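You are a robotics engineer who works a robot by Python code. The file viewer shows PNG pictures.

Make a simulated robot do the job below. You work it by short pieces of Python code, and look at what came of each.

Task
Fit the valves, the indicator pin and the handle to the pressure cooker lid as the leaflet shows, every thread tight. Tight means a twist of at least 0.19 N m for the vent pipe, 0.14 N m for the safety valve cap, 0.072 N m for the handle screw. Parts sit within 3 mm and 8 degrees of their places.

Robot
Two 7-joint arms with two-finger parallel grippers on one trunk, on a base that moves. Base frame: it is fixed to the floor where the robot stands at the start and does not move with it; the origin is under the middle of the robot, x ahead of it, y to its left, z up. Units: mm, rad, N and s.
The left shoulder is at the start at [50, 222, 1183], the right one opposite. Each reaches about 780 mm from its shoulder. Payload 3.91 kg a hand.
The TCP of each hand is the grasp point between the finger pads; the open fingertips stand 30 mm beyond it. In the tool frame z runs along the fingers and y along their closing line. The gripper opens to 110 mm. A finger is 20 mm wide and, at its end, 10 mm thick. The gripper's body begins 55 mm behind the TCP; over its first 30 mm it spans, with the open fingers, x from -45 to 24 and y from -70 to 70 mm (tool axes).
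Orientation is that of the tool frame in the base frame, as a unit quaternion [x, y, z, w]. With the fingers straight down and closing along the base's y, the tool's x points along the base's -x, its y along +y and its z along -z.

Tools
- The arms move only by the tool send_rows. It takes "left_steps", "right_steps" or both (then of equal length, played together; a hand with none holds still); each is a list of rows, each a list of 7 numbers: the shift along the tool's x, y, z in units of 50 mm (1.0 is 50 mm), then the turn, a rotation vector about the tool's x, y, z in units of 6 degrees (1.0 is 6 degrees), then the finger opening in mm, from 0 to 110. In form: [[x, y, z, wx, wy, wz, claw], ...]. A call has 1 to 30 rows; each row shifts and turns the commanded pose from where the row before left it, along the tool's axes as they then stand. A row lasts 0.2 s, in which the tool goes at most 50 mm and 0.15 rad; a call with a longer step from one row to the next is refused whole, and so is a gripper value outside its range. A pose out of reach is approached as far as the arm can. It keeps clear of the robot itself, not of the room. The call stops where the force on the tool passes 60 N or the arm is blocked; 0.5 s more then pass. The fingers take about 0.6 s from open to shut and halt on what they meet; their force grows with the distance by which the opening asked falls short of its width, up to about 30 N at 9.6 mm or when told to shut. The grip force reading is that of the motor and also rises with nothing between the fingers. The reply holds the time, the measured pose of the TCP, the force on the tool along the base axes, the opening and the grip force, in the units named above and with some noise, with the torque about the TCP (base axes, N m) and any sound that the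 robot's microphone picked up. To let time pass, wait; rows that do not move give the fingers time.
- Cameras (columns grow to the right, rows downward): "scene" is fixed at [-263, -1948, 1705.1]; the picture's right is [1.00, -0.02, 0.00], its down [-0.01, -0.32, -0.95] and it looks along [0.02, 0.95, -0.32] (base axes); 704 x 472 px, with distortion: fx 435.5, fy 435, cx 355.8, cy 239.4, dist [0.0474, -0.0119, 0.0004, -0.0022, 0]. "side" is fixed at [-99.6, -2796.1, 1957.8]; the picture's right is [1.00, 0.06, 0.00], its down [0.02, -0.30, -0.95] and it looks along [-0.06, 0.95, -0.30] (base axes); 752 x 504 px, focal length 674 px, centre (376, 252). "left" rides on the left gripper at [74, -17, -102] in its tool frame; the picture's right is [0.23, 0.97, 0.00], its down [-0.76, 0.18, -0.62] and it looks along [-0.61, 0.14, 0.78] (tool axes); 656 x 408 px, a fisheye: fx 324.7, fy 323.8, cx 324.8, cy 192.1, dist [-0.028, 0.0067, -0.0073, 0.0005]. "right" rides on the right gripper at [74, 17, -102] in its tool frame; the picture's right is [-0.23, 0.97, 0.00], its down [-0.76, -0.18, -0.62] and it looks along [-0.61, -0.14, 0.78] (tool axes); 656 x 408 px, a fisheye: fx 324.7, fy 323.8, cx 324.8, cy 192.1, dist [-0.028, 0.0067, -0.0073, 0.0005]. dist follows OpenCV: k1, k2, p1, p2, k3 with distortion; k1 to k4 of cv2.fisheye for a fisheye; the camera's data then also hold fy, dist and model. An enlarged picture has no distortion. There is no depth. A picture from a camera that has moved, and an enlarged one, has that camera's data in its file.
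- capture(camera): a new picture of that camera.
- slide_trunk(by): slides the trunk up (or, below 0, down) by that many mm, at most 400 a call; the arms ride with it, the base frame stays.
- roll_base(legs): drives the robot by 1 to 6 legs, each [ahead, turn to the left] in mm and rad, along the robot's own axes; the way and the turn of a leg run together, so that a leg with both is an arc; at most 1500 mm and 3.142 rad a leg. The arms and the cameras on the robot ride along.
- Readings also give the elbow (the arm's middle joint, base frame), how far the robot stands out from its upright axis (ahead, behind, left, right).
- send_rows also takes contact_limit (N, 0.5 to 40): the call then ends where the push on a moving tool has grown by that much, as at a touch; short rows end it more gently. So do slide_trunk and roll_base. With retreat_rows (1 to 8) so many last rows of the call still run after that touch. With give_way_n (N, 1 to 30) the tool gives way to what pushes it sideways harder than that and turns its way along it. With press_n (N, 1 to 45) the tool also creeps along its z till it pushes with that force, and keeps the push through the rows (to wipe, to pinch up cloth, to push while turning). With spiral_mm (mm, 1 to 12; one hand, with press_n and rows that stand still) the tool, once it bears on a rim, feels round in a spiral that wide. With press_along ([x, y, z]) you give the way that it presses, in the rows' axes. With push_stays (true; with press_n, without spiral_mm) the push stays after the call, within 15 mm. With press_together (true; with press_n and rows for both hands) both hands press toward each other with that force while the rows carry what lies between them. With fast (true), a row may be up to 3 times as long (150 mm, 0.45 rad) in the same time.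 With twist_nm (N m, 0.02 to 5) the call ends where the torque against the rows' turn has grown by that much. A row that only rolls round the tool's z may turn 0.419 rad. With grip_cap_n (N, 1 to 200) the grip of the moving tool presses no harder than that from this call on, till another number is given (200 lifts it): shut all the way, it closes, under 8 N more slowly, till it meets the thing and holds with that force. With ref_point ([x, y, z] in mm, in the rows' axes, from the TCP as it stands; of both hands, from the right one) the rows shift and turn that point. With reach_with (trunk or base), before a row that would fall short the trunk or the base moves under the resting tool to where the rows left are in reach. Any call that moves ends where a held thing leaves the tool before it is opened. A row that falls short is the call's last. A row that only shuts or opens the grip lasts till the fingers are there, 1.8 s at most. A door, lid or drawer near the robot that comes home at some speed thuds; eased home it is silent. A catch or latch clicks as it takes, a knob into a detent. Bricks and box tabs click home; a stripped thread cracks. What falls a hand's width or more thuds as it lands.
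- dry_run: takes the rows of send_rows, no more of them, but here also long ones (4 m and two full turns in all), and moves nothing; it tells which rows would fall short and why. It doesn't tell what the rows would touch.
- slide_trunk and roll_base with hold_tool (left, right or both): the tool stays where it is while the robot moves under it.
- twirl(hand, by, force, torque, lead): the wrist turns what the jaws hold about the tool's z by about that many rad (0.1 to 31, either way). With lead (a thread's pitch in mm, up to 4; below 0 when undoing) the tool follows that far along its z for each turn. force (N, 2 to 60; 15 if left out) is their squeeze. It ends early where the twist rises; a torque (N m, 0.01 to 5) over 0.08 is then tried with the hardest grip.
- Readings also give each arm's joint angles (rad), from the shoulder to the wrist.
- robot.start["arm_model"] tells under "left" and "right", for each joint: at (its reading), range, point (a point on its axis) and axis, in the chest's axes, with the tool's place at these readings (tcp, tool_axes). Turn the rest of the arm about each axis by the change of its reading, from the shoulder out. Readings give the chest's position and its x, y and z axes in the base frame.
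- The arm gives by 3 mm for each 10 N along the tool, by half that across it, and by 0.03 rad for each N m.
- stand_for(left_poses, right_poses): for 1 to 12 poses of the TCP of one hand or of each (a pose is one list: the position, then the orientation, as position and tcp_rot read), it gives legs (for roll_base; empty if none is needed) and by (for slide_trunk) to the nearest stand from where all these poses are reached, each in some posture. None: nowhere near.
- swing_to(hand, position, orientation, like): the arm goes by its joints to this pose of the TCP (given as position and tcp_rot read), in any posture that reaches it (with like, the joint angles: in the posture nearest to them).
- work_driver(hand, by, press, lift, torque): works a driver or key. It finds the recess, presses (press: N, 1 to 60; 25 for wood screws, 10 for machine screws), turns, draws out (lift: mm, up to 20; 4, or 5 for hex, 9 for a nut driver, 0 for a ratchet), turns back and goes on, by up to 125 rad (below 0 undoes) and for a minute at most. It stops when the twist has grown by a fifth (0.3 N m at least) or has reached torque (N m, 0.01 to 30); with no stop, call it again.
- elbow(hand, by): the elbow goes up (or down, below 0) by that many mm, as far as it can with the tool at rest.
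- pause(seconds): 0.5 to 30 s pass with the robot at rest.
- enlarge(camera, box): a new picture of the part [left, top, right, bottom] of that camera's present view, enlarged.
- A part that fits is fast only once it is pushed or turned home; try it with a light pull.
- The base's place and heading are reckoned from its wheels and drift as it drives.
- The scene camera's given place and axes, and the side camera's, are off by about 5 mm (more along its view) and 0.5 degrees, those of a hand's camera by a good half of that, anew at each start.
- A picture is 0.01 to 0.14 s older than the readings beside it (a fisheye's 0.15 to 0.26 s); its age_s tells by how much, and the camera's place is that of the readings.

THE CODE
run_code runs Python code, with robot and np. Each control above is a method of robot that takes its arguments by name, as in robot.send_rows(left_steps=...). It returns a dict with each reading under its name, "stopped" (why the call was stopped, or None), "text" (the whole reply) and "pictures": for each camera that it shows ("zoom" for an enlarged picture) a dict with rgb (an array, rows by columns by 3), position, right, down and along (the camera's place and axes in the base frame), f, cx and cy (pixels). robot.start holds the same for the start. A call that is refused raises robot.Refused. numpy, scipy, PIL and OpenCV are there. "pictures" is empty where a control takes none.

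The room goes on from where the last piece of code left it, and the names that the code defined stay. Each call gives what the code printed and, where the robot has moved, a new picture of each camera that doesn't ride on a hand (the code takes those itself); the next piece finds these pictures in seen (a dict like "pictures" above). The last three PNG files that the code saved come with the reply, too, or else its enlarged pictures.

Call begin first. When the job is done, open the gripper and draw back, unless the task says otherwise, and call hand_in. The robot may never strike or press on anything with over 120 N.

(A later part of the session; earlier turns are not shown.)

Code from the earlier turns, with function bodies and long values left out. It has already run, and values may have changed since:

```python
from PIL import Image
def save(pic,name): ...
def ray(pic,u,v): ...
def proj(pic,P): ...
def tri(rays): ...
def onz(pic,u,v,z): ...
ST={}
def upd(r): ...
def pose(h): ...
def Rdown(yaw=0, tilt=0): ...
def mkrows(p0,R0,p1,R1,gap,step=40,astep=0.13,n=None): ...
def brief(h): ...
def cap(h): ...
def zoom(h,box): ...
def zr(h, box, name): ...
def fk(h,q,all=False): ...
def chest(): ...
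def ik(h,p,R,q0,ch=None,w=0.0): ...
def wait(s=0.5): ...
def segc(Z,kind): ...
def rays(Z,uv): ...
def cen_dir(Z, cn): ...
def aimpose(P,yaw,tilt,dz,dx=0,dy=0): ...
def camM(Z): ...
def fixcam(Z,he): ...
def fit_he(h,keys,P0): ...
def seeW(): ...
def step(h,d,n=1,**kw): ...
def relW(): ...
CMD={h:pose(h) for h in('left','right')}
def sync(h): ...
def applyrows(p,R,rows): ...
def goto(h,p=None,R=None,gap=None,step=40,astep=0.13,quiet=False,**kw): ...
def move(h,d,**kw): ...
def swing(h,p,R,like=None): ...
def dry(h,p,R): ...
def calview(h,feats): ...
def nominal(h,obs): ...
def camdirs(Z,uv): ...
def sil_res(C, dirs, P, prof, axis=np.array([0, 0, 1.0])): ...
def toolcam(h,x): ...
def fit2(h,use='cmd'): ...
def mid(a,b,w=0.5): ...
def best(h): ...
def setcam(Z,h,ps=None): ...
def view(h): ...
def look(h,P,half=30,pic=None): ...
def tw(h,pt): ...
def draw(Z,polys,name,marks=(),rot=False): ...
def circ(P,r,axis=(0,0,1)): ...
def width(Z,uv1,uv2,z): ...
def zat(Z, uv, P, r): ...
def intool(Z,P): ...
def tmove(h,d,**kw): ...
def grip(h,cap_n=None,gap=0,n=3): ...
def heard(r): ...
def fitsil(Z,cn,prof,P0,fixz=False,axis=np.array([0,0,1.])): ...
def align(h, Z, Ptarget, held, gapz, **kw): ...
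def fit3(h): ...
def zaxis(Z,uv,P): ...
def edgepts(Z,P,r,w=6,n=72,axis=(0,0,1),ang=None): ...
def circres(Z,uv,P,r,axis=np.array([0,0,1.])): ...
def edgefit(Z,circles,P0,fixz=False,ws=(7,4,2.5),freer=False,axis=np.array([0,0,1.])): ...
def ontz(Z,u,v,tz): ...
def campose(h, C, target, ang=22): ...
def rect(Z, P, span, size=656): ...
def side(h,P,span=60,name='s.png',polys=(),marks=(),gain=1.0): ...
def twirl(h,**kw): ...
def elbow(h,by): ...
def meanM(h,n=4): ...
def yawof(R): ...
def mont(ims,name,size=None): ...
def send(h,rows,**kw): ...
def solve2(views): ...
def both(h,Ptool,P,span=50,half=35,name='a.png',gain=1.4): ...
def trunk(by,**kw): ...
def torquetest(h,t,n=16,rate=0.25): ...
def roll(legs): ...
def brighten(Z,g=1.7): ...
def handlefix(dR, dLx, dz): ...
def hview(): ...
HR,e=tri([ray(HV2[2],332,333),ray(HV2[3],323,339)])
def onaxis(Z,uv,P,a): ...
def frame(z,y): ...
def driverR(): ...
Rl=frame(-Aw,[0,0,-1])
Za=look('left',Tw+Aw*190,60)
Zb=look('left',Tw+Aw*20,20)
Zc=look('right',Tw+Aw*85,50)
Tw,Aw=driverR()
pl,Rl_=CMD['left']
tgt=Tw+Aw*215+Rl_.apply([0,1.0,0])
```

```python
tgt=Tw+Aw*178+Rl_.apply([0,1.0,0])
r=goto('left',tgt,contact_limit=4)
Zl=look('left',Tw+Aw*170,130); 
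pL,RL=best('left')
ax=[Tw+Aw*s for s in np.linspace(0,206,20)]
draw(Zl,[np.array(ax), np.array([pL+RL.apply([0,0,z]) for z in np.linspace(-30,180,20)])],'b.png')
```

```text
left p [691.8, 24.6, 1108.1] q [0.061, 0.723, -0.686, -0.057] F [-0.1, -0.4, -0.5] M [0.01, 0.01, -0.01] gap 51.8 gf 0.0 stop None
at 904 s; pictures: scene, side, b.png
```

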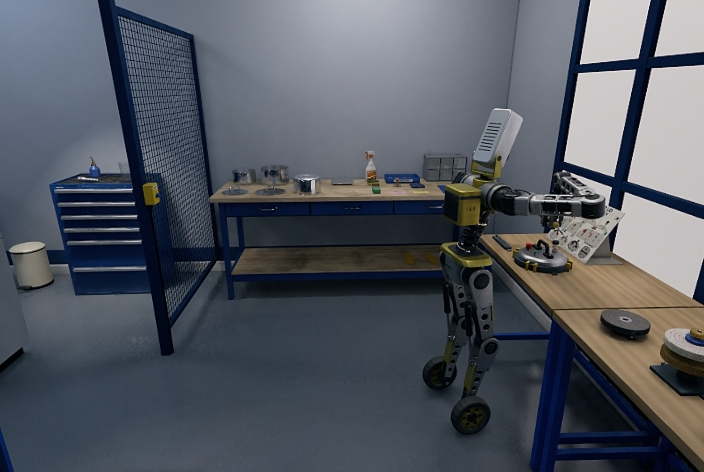

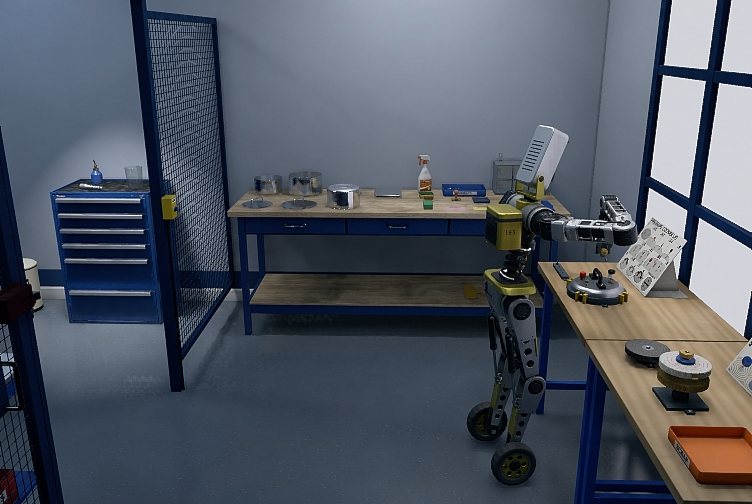

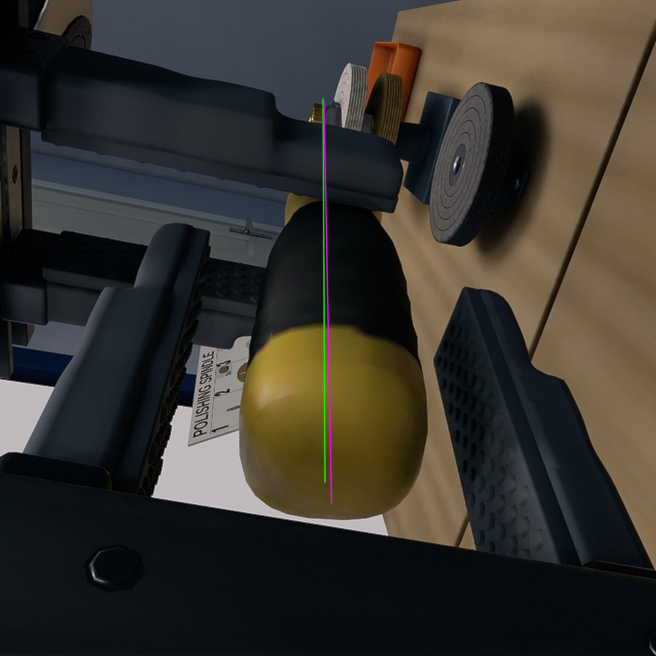

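```python
grip('left',8,0,n=8); brief('right')
grip('left',200,0,n=4); brief('right')
Zl=look('left',Tw+Aw*170,130); 
pL,RL=best('left')
draw(Zl,[np.array(ax), np.array([pL+RL.apply([0,0,z]) for z in np.linspace(-30,180,20)])],'b.png')
Zr=look('right',Tw+Aw*40,80); draw(Zr,[np.array(ax), np.array([pL+RL.apply([0,0,z]) for z in np.linspace(-30,180,20)])],'a.png')
```

```text
left p [692.1, 24.4, 1108.1] q [0.061, 0.723, -0.686, -0.057] F [-0.3, 0.6, -0.7] M [0.03, 0.01, 0.0] gap 29.5 gf 5.3 stop None
right p [679.9, -31.2, 1124.8] q [-0.644, 0.765, -0.002, 0.0] F [-0.7, -0.1, -1.1] M [-0.02, 0.0, -0.04] gap 27.1 gf 29.4 stop None
left p [692.1, 24.4, 1108.1] q [0.061, 0.723, -0.686, -0.057] F [-0.1, 0.6, 0.1] M [0.03, 0.02, 0.0] gap 29.1 gf 28.5 stop None
right p [679.9, -31.2, 1124.8] q [-0.644, 0.765, -0.002, 0.0] F [-0.1, -0.4, -0.3] M [-0.01, 0.01, -0.04] gap 27.1 gf 28.4 stop None
at 908 s; pictures: scene, side, b.png, a.png
```

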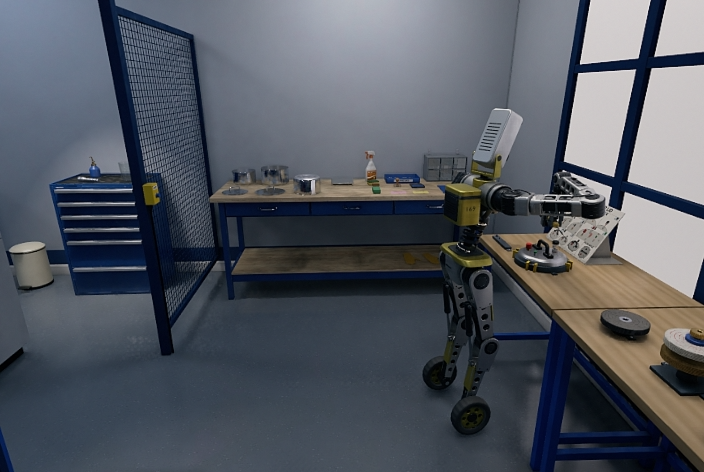

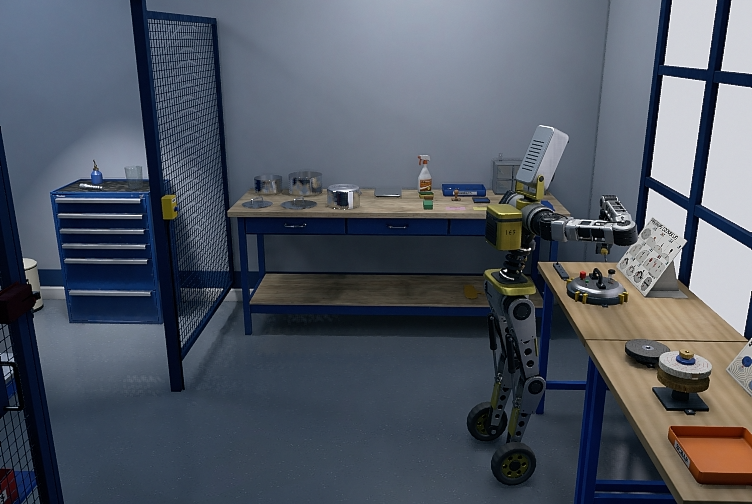

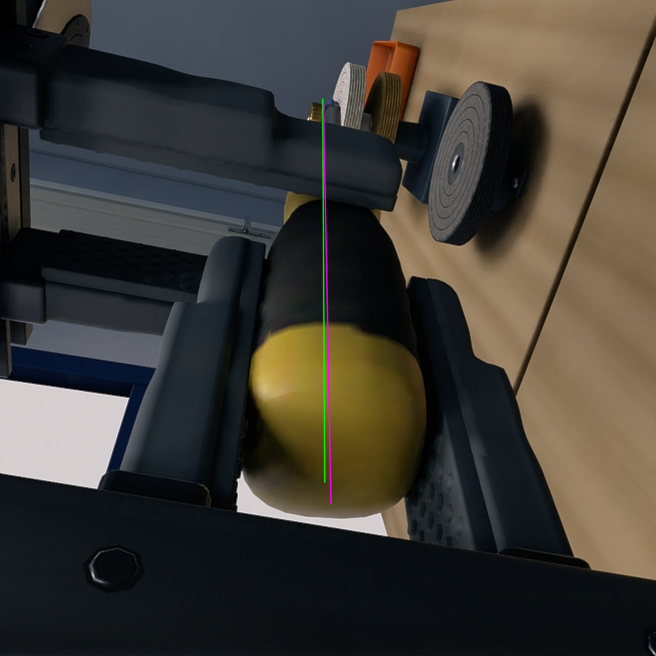

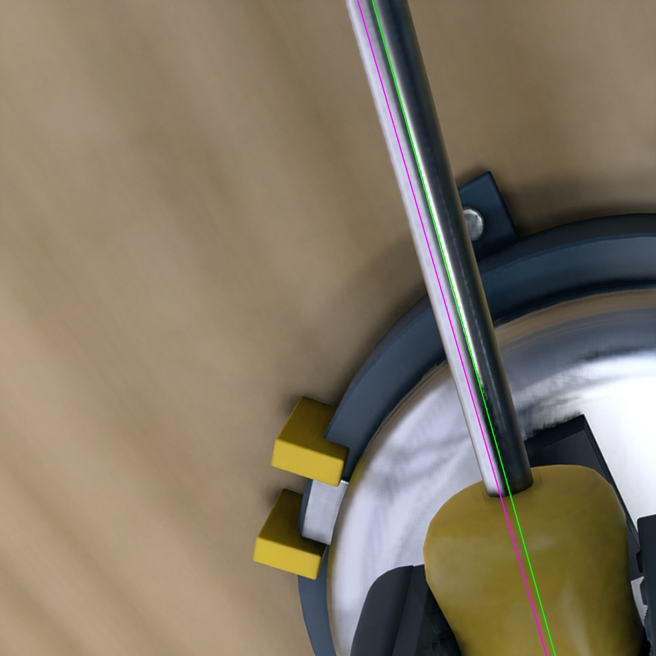

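```python
HAND_R=CMD['right']; HAND_L=CMD['left']
grip('right',gap=56,n=4); brief('left')
Zr=look('right',Tw+Aw*40,80); draw(Zr,[np.array(ax), np.array([pL+RL.apply([0,0,z]) for z in np.linspace(-30,180,20)])],'a.png')
r=move('right',[0,0,50],contact_limit=4)
brief('left')
Zr=look('right',Tw+Aw*60,110); draw(Zr,[np.array(ax), np.array([pL+RL.apply([0,0,z]) for z in np.linspace(-30,180,20)])],'b.png')
```

```text
right p [679.9, -31.2, 1124.7] q [-0.644, 0.765, -0.002, 0.0] F [0.9, 0.9, 0.0] M [0.01, 0.02, 0.03] gap 56.4 gf 0.0 stop None
left p [692.1, 24.4, 1107.9] q [0.061, 0.724, -0.685, -0.057] F [-0.8, 0.1, -0.7] M [0.04, 0.02, 0.01] gap 29.1 gf 28.4 stop None
right p [679.7, -29.7, 1174.6] q [-0.644, 0.765, -0.002, 0.0] F [-0.3, -0.1, 0.4] M [0.02, 0.02, 0.01] gap 56.4 gf 0.0 stop None
left p [692.1, 24.3, 1107.9] q [0.061, 0.724, -0.685, -0.057] F [0.2, 0.2, -1.1] M [0.05, -0.01, -0.01] gap 29.1 gf 29.1 stop None
at 911 s; pictures: scene, side, a.png, b.png
```

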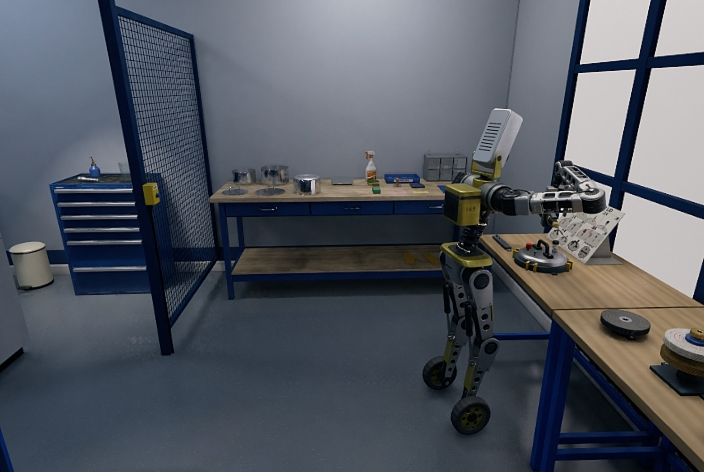

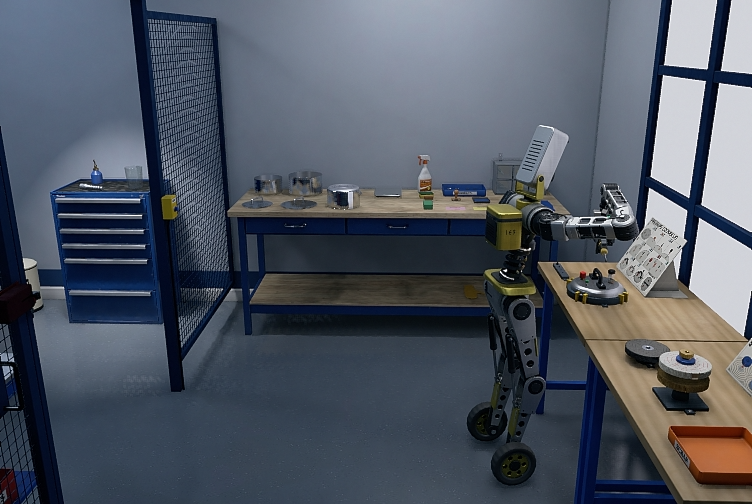

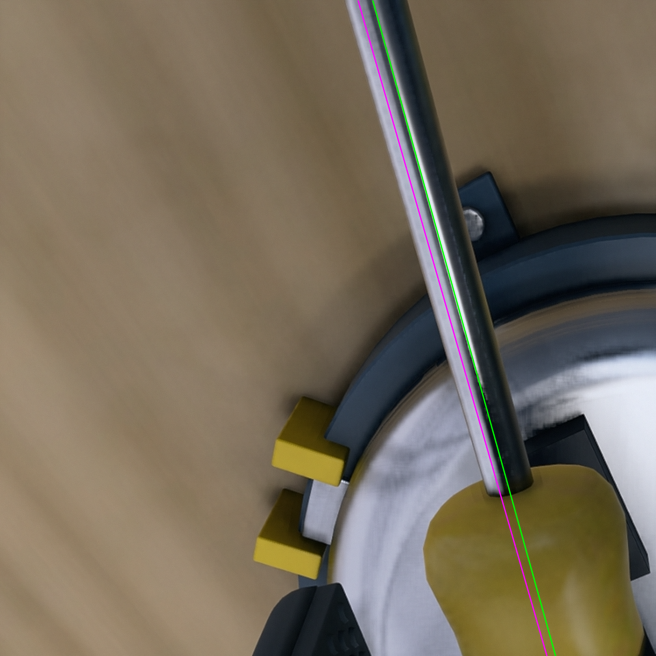

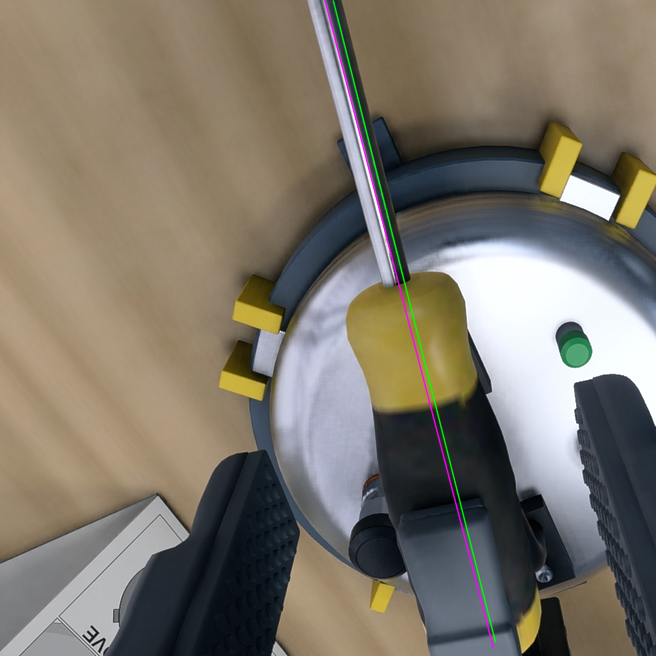

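```python
r=goto('right',np.array([690,-300,1185.]))
pc,Rc=campose('right',[705,-270,990],[701,18,938]); print(pc,Rc.as_matrix())
print(dry('right',pc,Rc))
print(dry('left',np.array([700,120,1200.]),CMD['left'][1]))
print(ST['left_joints'] if 'left_joints' in ST else ST.keys())
```

```text
right p [689.9, -300.6, 1185.3] q [-0.644, 0.765, 0.0, 0.0] F [1.2, 0.6, 1.0] M [0.0, 0.04, 0.01] gap 56.4 gf 0.0 stop None
[ 722.04 -145.78  998.64] [[ 0.01 -1.   -0.01]
 [-0.53 -0.01  0.85]
 [-0.85  0.   -0.53]]
every row is in reach
every row is in reach
dict_keys(['stopped', 'time', 'left_position', 'left_tcp_rot', 'left_force', 'left_moment', 'left_finger_gap', 'left_gripper_force', 'left_joint angles', 'left_elbow', 'right_position', 'right_tcp_rot', 'right_force', 'right_moment', 'right_finger_gap', 'right_gripper_force', 'right_joint angles', 'right_elbow', 'trunk travel left (down, up)', 'robot x, y, heading', 'stands out', 'chest position', 'chest axes', 'arm_model', "left joints allow a turn about the tool's z of", 'taken', 'left hand out of reach, approached as far as the arm can', "right joints allow a turn about the tool's z of", 'left_mean force', 'right_mean force', 'stopped in row 12 (right hand)', 'fingers rolled', 'strokes', 'stopped in row 11 (right hand)', 'stopped in row 3 (right hand)', 'stopped in row 23 (left hand)', 'stopped in row 10 (left hand)', 'stopped in row 21 (right hand)', 'stopped in row 20 (left hand)', 'stopped in row 21 (left hand)', 'stopped in row 8 (right hand)', 'right hand out of reach, approached as far as the arm can', 'stopped in row 22 (left hand)', 'stopped in row 20 (right hand)', 'stopped in row 16 (left hand)'])
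at 913 s; pictures: scene, side
```

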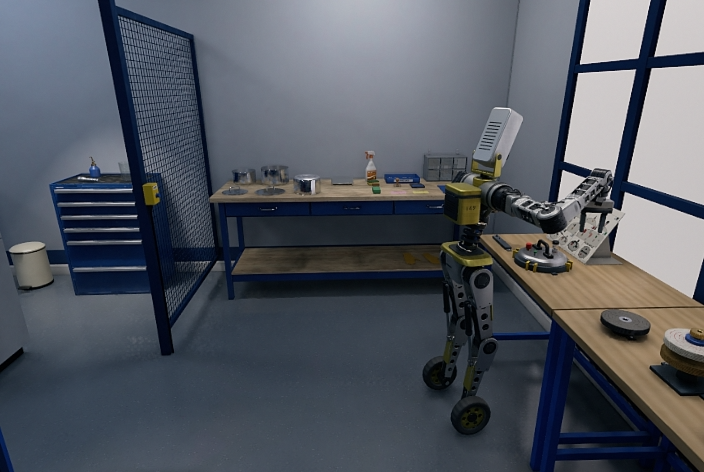

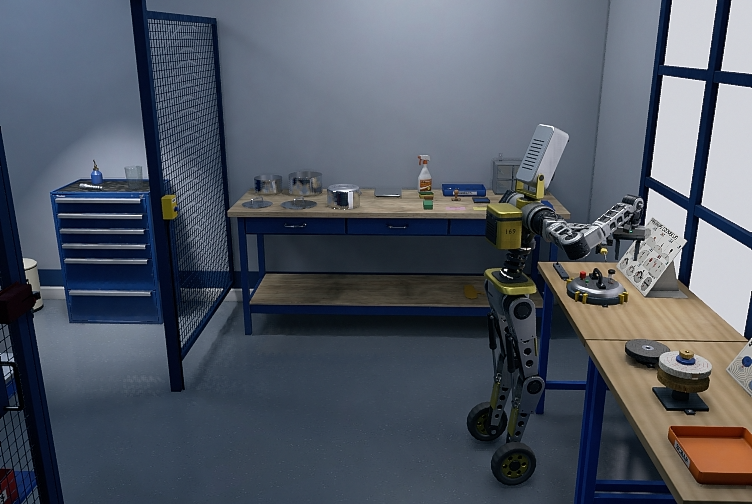

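```python
r=goto('left',np.array([700,110,1200.]),step=25)
print(np.round(ST['left_joint angles'],2), ST['left_elbow'])
for yaw in (-90,-70,-50,-30,0):
    print(yaw,dry('left',np.array([700,90,1200.]),Rdown(yaw)))
am=robot.start['arm_model']['left']
print(am if not isinstance(am,dict) else {k:(v if k!='joints' else [j['range'] for j in v]) for k,v in am.items()})
```

```text
left p [699.7, 111.5, 1199.8] q [0.061, 0.724, -0.685, -0.057] F [0.2, -0.2, -0.1] M [0.06, 0.0, -0.02] gap 28.8 gf 28.8 stop None
[ 1.11  0.52 -1.06  1.74  2.5  -0.99  0.41] [525.4, 484.6, 1127.5]
-90 every row is in reach
-70 every row is in reach
-50 every row is in reach
-30 every row is in reach
0 every row is in reach
{'at': [-0.35168, 2.28882, 0.83881, 1.99683, 2.32408, -1.58319, 0.8608], 'range': [[-1.15192, 2.96706], [-0.40143, 2.56563], [-2.56563, 2.56563], [0.03491, 2.51327], [-2.86234, 2.86234], [-2.00713, 2.00713], [-3.00197, 3.00197]], 'point': [[50.0, 157.8, 0.0], [50.0, 222.2, 0.0], [70.2, 289.5, 55.1], [133.8, 436.6, 189.7], [205.0, 376.5, 204.7], [332.9, 228.3, 207.5], [333.0, 228.2, 152.5]], 'axis': [[0.0, -1.0, 0.0], [0.9388, 0.0, -0.3444], [-0.2266, -0.7531, -0.6177], [0.525, 0.4398, -0.7287], [-0.6534, 0.7569, -0.014], [-0.7569, -0.6535, -0.0009], [-0.0017, 0.0006, 1.0]], 'slides': [False, False, False, False, False, False, False], 'tcp': [333.3, 228.1, 17.5], 'tool_axes': [[-1.0, -0.0021, -0.0017], [-0.0021, 1.0, -0.0006], [0.0017, -0.0006, -1.0]]}
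at 915 s; pictures: scene, side
```

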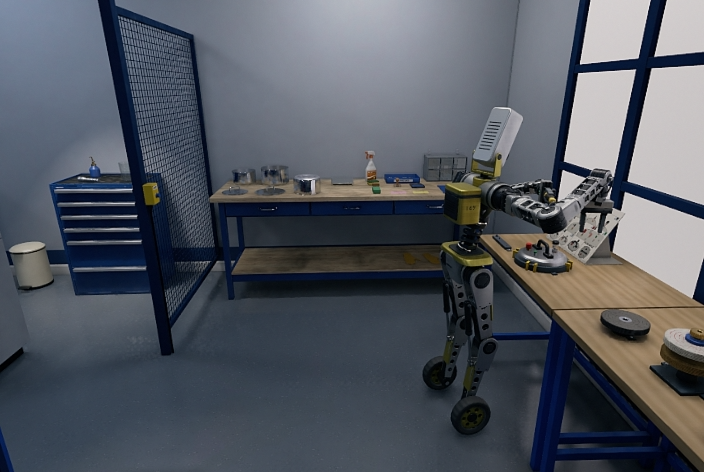

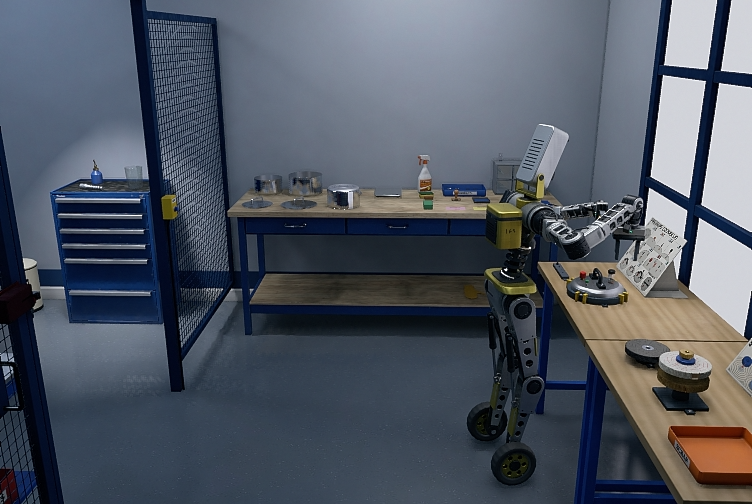

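```python
r=goto('left',np.array([700,90,1200.]),Rdown(-50),astep=0.09)
print(np.round(ST['left_joint angles'],2), ST['left_elbow'], ST["left joints allow a turn about the tool's z of"])
Zl=look('left',tw('left',[0,0,120]),70)
pL,RL=best('left')
draw(Zl,[np.array([pL+RL.apply([0,0,z]) for z in np.linspace(-30,178,20)])],'b.png')
```

```text
left p [700.2, 90.1, 1199.6] q [0.423, 0.906, 0.0, -0.001] F [0.6, 0.0, -0.5] M [0.02, -0.02, 0.02] gap 28.8 gf 29.0 stop None
[ 1.93  0.04 -1.47  1.51  1.93 -1.71  0.39] [598.1, 354.0, 1344.7] [3.316, -3.142]
at 919 s; pictures: scene, side, b.png
```

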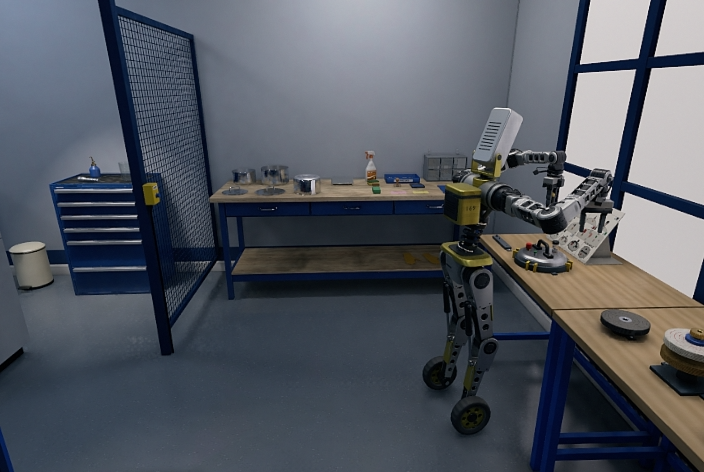

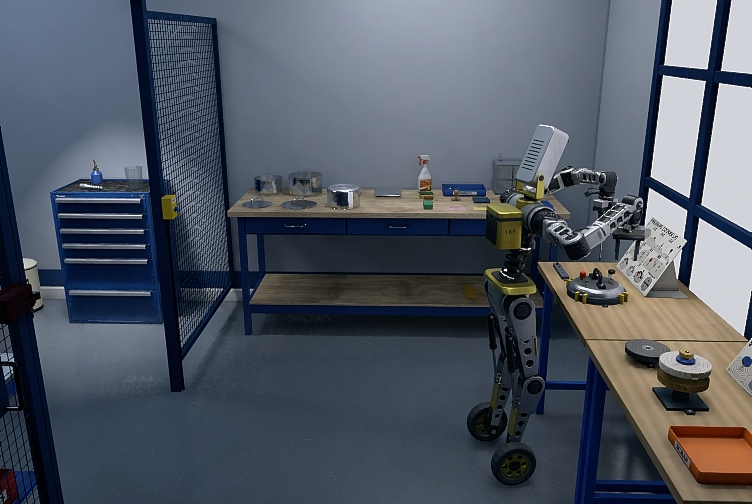

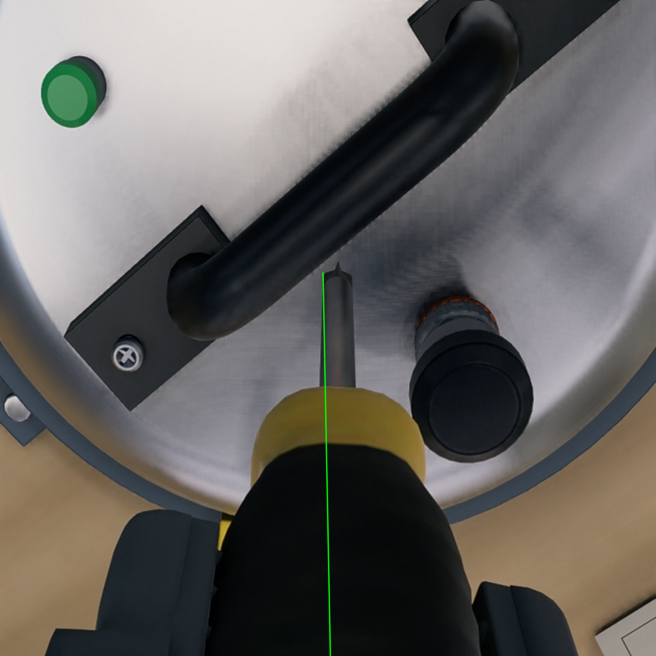

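```python
r=goto('left',np.array([HR[0],HR[1],1200.]),Rdown(-50))
r=goto('left',np.array([HR[0],HR[1],1160.]),Rdown(-50),step=20,contact_limit=4)
pc,Rc=campose('right',[705,-250,990],[701,18,945]); print(pc)
r=goto('right',np.array([722,-230,1080.]),Rc)
r=goto('right',pc,Rc)
print(ST['right_elbow'],ST['left_elbow'])
pL,RL=best('left')
Zs=side('right',np.array([HR[0],HR[1],985]),span=130,name='a.png',polys=[np.array([pL+RL.apply([0,0,z]) for z in np.linspace(100,178,20)]),np.array([HR+[0,0,z] for z in (0,7.5)])],gain=1.4)
```

```text
left p [700.2, 17.5, 1200.6] q [0.422, 0.907, 0.002, -0.001] F [-0.2, -0.3, -0.7] M [0.01, -0.02, -0.03] gap 28.8 gf 29.3 stop None
left p [702.4, 17.7, 1158.4] q [0.422, 0.907, 0.002, -0.001] F [-0.1, 0.1, 0.5] M [0.03, 0.03, 0.01] gap 28.8 gf 28.8 stop None
[ 721.91 -125.88 1000.16]
right p [723.2, -229.5, 1078.2] q [0.623, -0.61, -0.348, -0.344] F [0.3, 0.0, -0.4] M [0.01, 0.0, 0.0] gap 56.4 gf 0.0 stop None
right p [718.4, -126.7, 999.5] q [0.622, -0.611, -0.347, -0.344] F [-0.6, 0.4, 0.0] M [0.0, 0.03, 0.01] gap 56.4 gf 0.1 stop None
[506.0, -426.8, 1230.6] [608.9, 289.0, 1325.8]
at 925 s; pictures: scene, side, a.png
```

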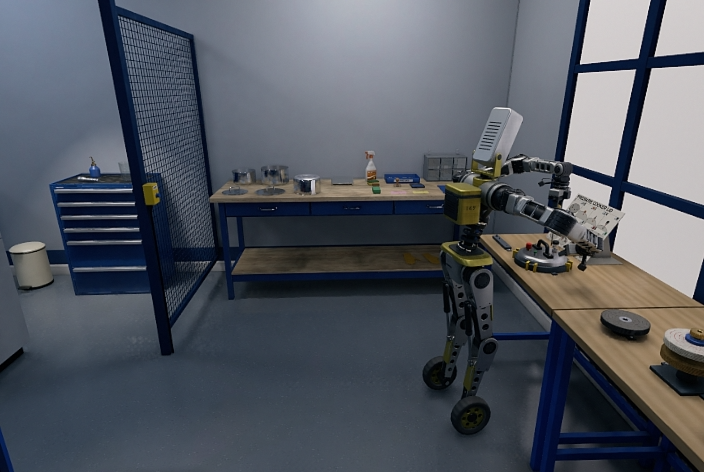

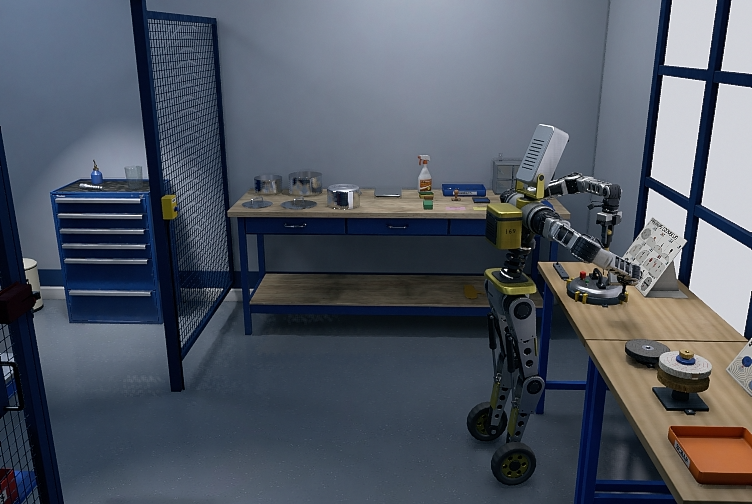

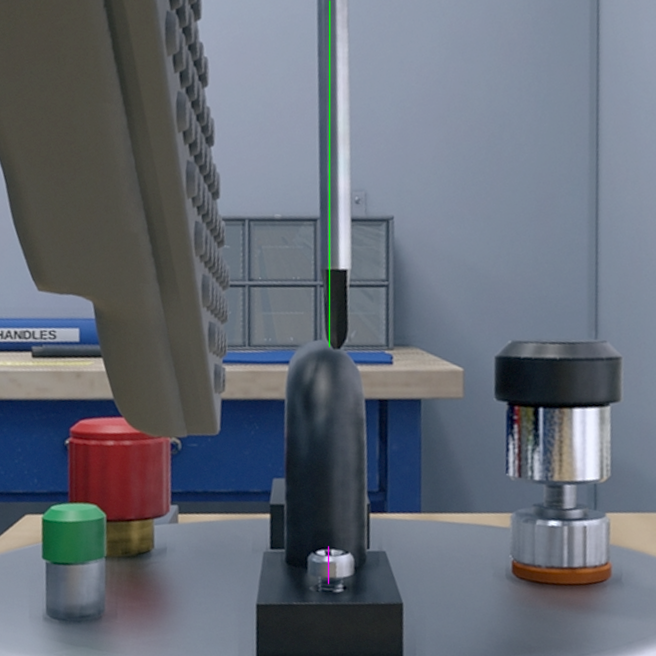

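```python
r=move('left',[0,0,15],quiet=True)
ims=[]; ecc=[]
for yaw in (-140,-50,40):
    p0=CMD['left'][0]
    r=goto('left',p0,Rdown(yaw),astep=0.14)
    wait(0.5)
    pL,RL=best('left')
    P=np.array([HR[0],HR[1],1025.])
    Zs=side('right',P,span=80,name='t.png',polys=[np.array([pL+RL.apply([0,0,z]) for z in np.linspace(100,178,20)])],gain=1.2)
    ims.append(np.asarray(Image.open('t.png'))[:,178:478]); ecc.append((yaw,Zs,pL,RL))
    print(yaw,proj(Zs,pL+RL.apply([0,0,178])),proj(Zs,pL+RL.apply([0,0,120])))
Image.fromarray(np.concatenate(ims,1)).save('a.png')
```

```text
left p [700.6, 18.3, 1175.3] q [0.94, 0.341, -0.001, 0.0] F [0.5, -0.1, -0.6] M [-0.01, 0.03, 0.03] gap 28.8 gf 28.7 stop None
-140 [[323.1  556.47]] [[323.68  85.26]]
left p [700.7, 19.0, 1175.7] q [0.422, 0.906, -0.003, 0.001] F [-0.3, 0.3, -1.5] M [-0.02, -0.03, 0.0] gap 28.8 gf 29.0 stop None
-50 [[328.22 556.1 ]] [[327.57  85.38]]
left p [703.0, 18.9, 1175.3] q [-0.343, 0.939, -0.002, 0.001] F [0.9, -0.5, -0.3] M [0.0, 0.0, -0.01] gap 28.8 gf 29.0 stop None
40 [[336.46 556.52]] [[335.47  85.82]]
at 936 s; pictures: scene, side, t.png, a.png
```

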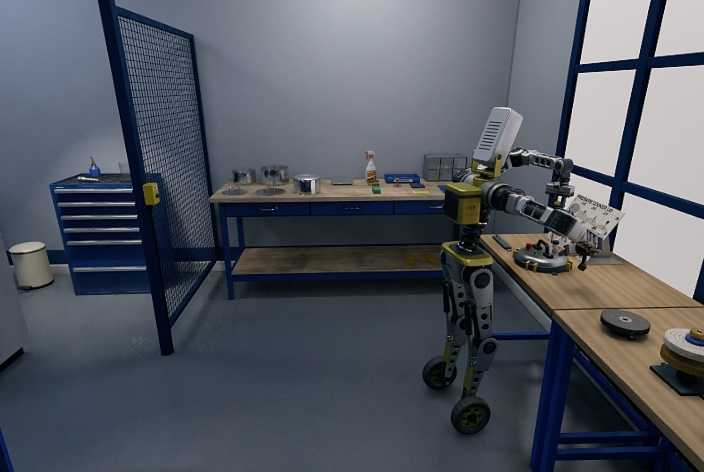

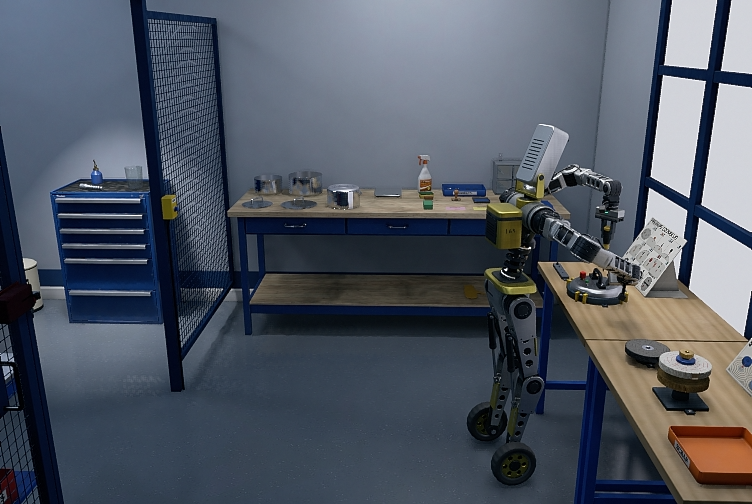

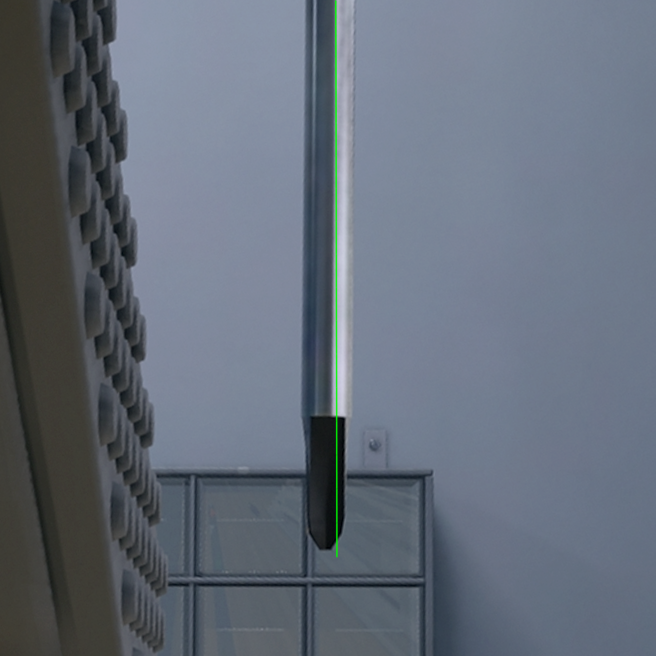

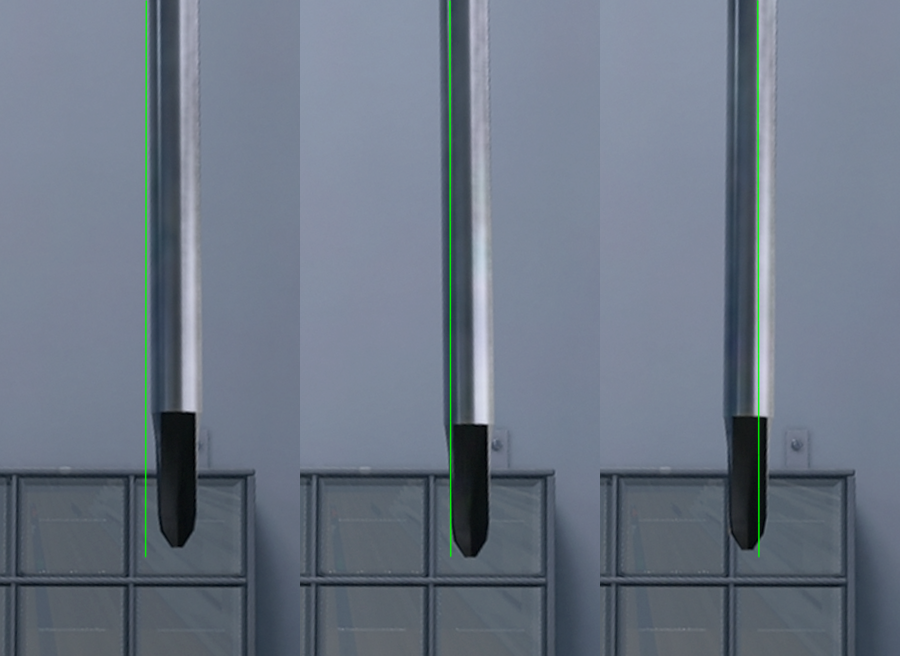

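```python
tipL=np.array([1.0,2.3,177.5])
R0=Rdown(0)
r=goto('left',CMD['left'][0],R0,astep=0.12)
headz=941.7
pt=np.array([HR[0]-0.8,HR[1],headz+12])-R0.apply(tipL)
r=goto('left',pt+[0,0,25],R0,step=15,contact_limit=3)
r=goto('left',pt,R0,step=10,contact_limit=3)
wait(0.5)
Zs,Z=both('left',tipL+[0,0,6],np.array([HR[0],HR[1],948.]),span=50,half=22)
```

```text
left p [702.0, 18.0, 1176.5] q [0.001, 1.0, -0.001, 0.001] F [0.3, 0.3, -1.4] M [-0.02, 0.01, 0.0] gap 28.8 gf 28.7 stop None
left p [703.3, 15.7, 1158.1] q [0.001, 1.0, -0.001, 0.0] F [-0.2, -0.1, -1.0] M [0.0, -0.03, 0.0] gap 28.8 gf 28.8 stop None
left p [702.3, 14.8, 1133.8] q [0.001, 1.0, -0.001, 0.001] F [0.0, 0.3, -0.8] M [-0.01, -0.01, -0.01] gap 28.8 gf 29.3 stop None
at 941 s; pictures: scene, side, a.png
```

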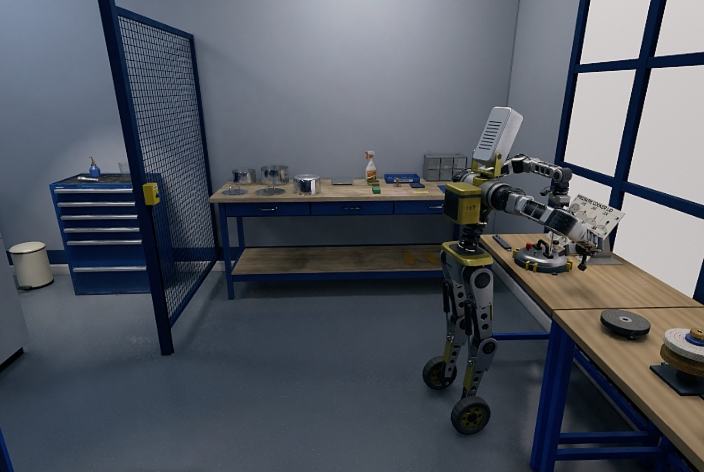

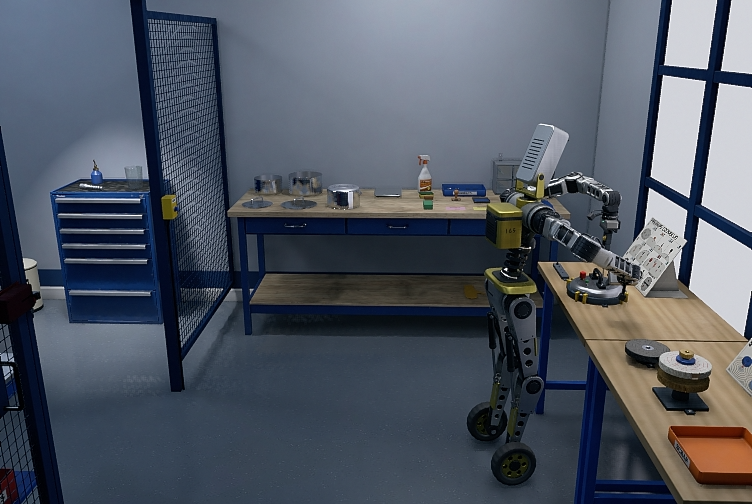

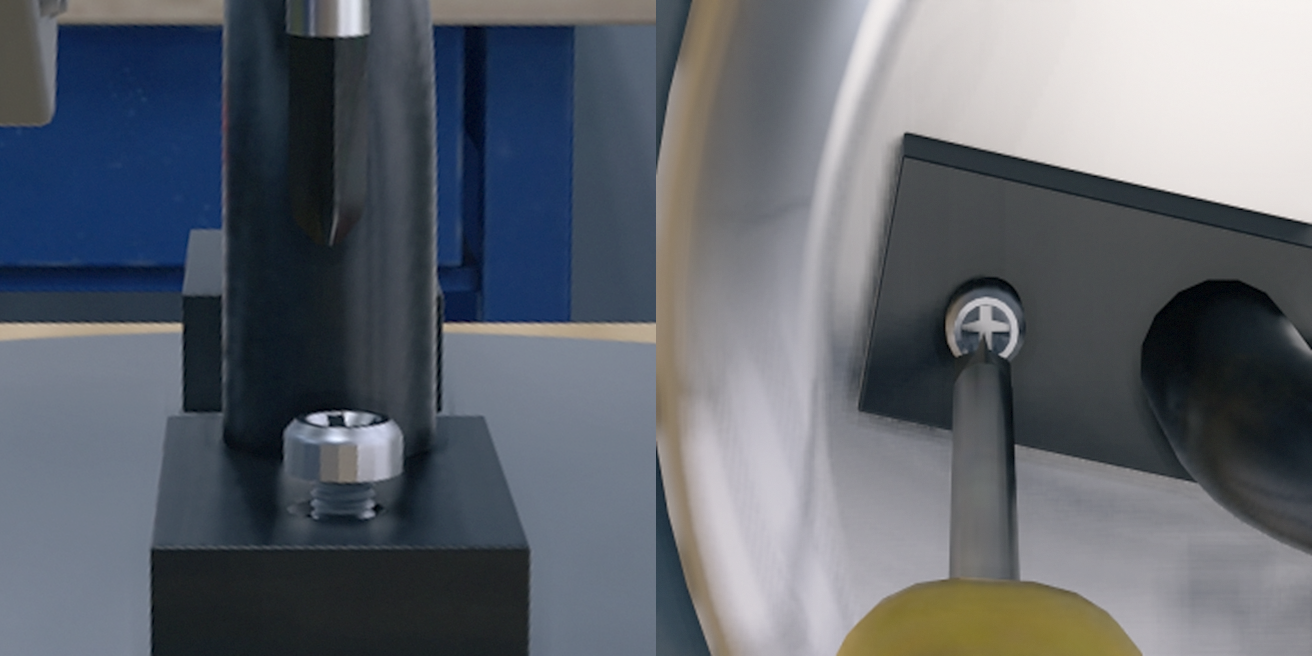

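```python
r=move('left',[1.0,0.3,-7],step=5,contact_limit=3)
wait(0.5)
Zs,Z=both('left',tipL+[0,0,6],np.array([HR[0],HR[1],948.]),span=50,half=22)
print(ST['left_elbow'],ST['left_joint angles'],ST["left joints allow a turn about the tool's z of"])
```

```text
left p [705.1, 16.1, 1125.6] q [0.001, 1.0, -0.001, 0.0] F [0.1, 0.0, -0.5] M [0.01, 0.04, 0.03] gap 28.8 gf 29.8 stop None
[610.1, 290.7, 1329.7] [1.878, -0.188, -1.635, 1.386, 1.892, -1.508, 1.306] [4.363, -1.92]
at 942 s; pictures: scene, side, a.png
```

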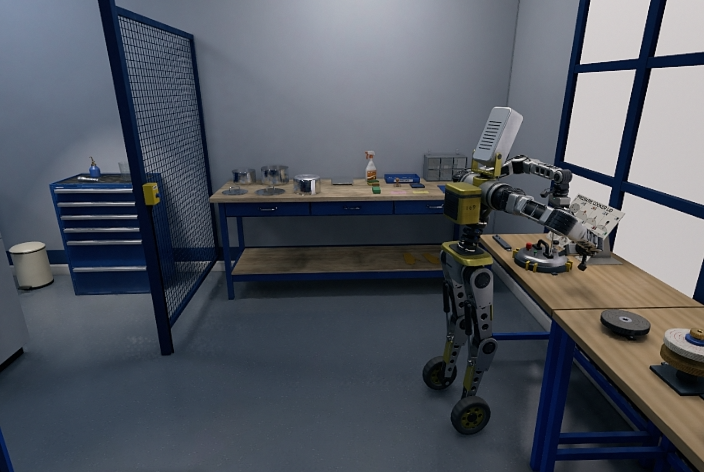

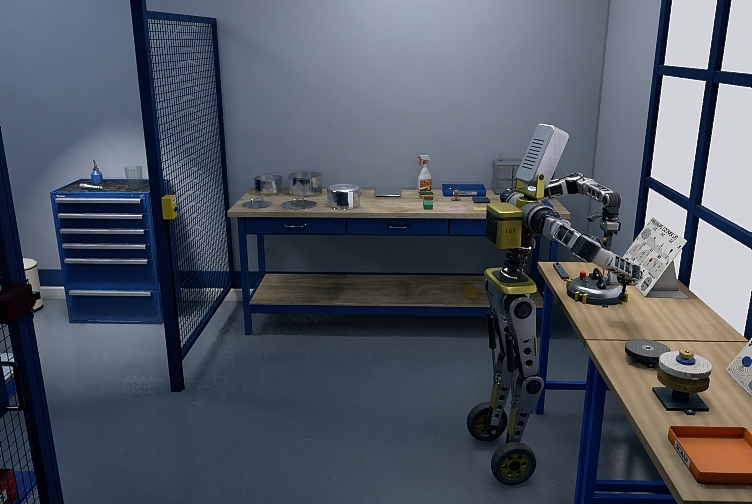

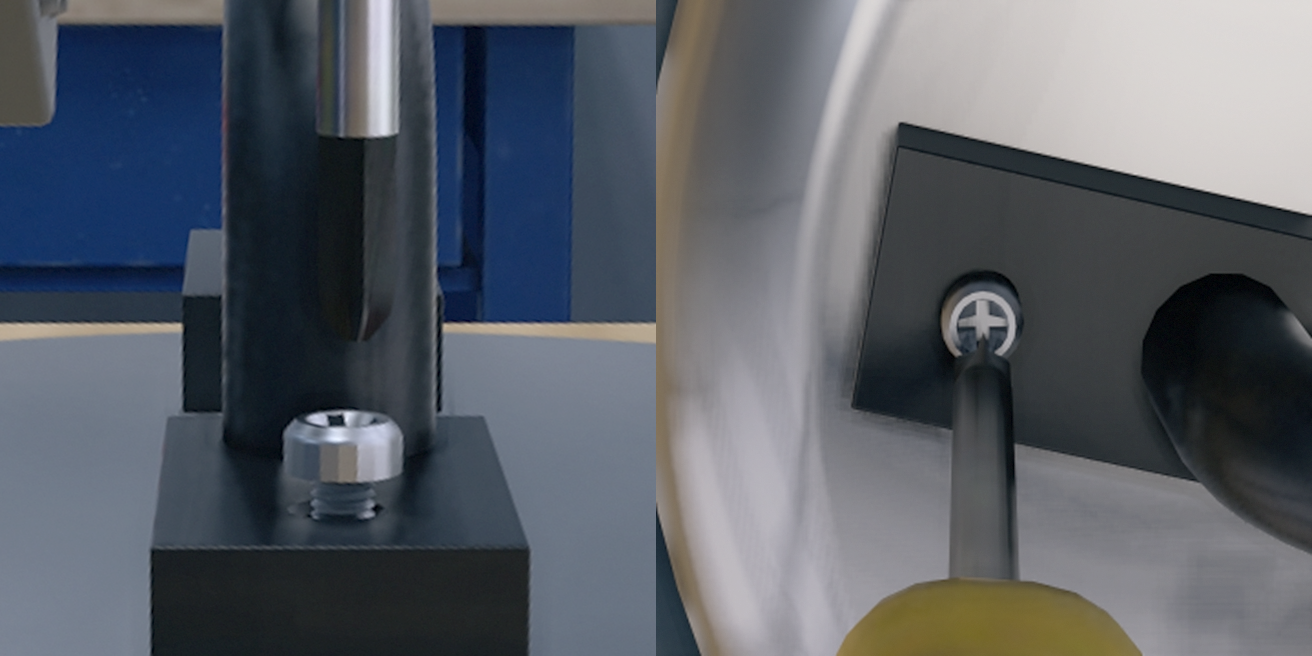

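```python
r=move('left',[-0.8,0,1.4],step=5)
wait(0.5)
Zs,Z=both('left',tipL+[0,0,6],np.array([HR[0],HR[1],948.]),span=50,half=22)
```

```text
left p [702.3, 14.7, 1126.5] q [0.001, 1.0, -0.001, 0.001] F [-0.1, -0.2, -0.6] M [-0.02, -0.03, 0.0] gap 28.8 gf 28.1 stop None
at 943 s; pictures: scene, side, a.png
```

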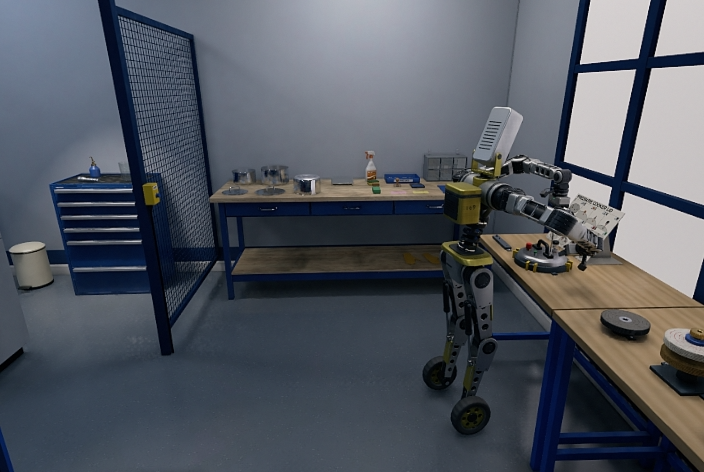

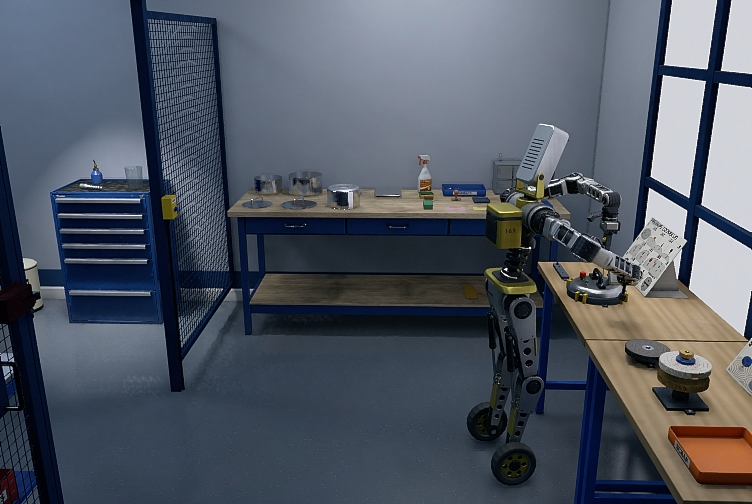

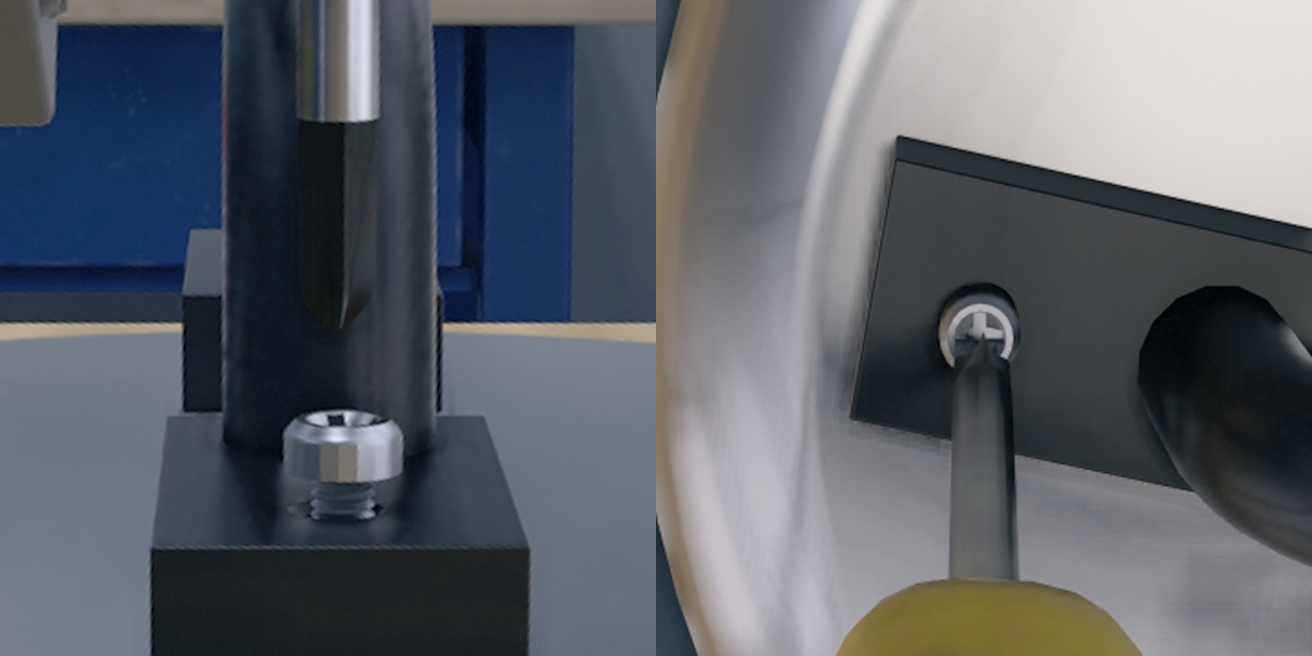

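```python
START_R=CMD['left']
r=upd(robot.work_driver(hand='left',by=30,press=10,lift=4,torque=0.14)); sync('left')
print(r['text'])
Zs,Z=both('left',tipL+[0,0,6],np.array([HR[0],HR[1],948.]),span=50,half=22)
```

```text
time: 999.9
left_position: [701.7, 17.0, 1119.3]
left_tcp_rot: [0.967, -0.253, -0.002, -0.004]
left_force: [-0.4, -0.4, -1.0]
left_moment: [0.0, -0.02, 0.01]
left_finger_gap: 28.8
left_gripper_force: 28.5
left_joint angles: [1.613, -0.204, -1.382, 1.395, 1.581, -1.765, -2.299]
left_elbow: [622.4, 287.5, 1257.0]
right_position: [719.8, -125.7, 1001.4]
right_tcp_rot: [0.622, -0.612, -0.346, -0.344]
right_force: [-0.5, 0.0, 0.8]
right_moment: [0.01, -0.04, 0.0]
right_finger_gap: 56.4
right_gripper_force: 0.1
right_joint angles: [1.428, 1.635, -1.939, 1.981, 2.595, -0.817, -1.726]
right_elbow: [504.5, -426.2, 1236.4]
trunk travel left (down, up): [-483.0, 0.0]
robot x, y, heading: [333.5, 65.1, 0.249]
stands out: [439.0, 293.0, 293.0, 578.0]
chest position: [330.9, 65.5, 1242.3]
chest axes: [[0.9694, 0.2456, -0.0001], [-0.2456, 0.9694, 0.0], [0.0001, 0.0, 1.0]]
turned: 8.43
at 1000 s; pictures: scene, side, a.png
```

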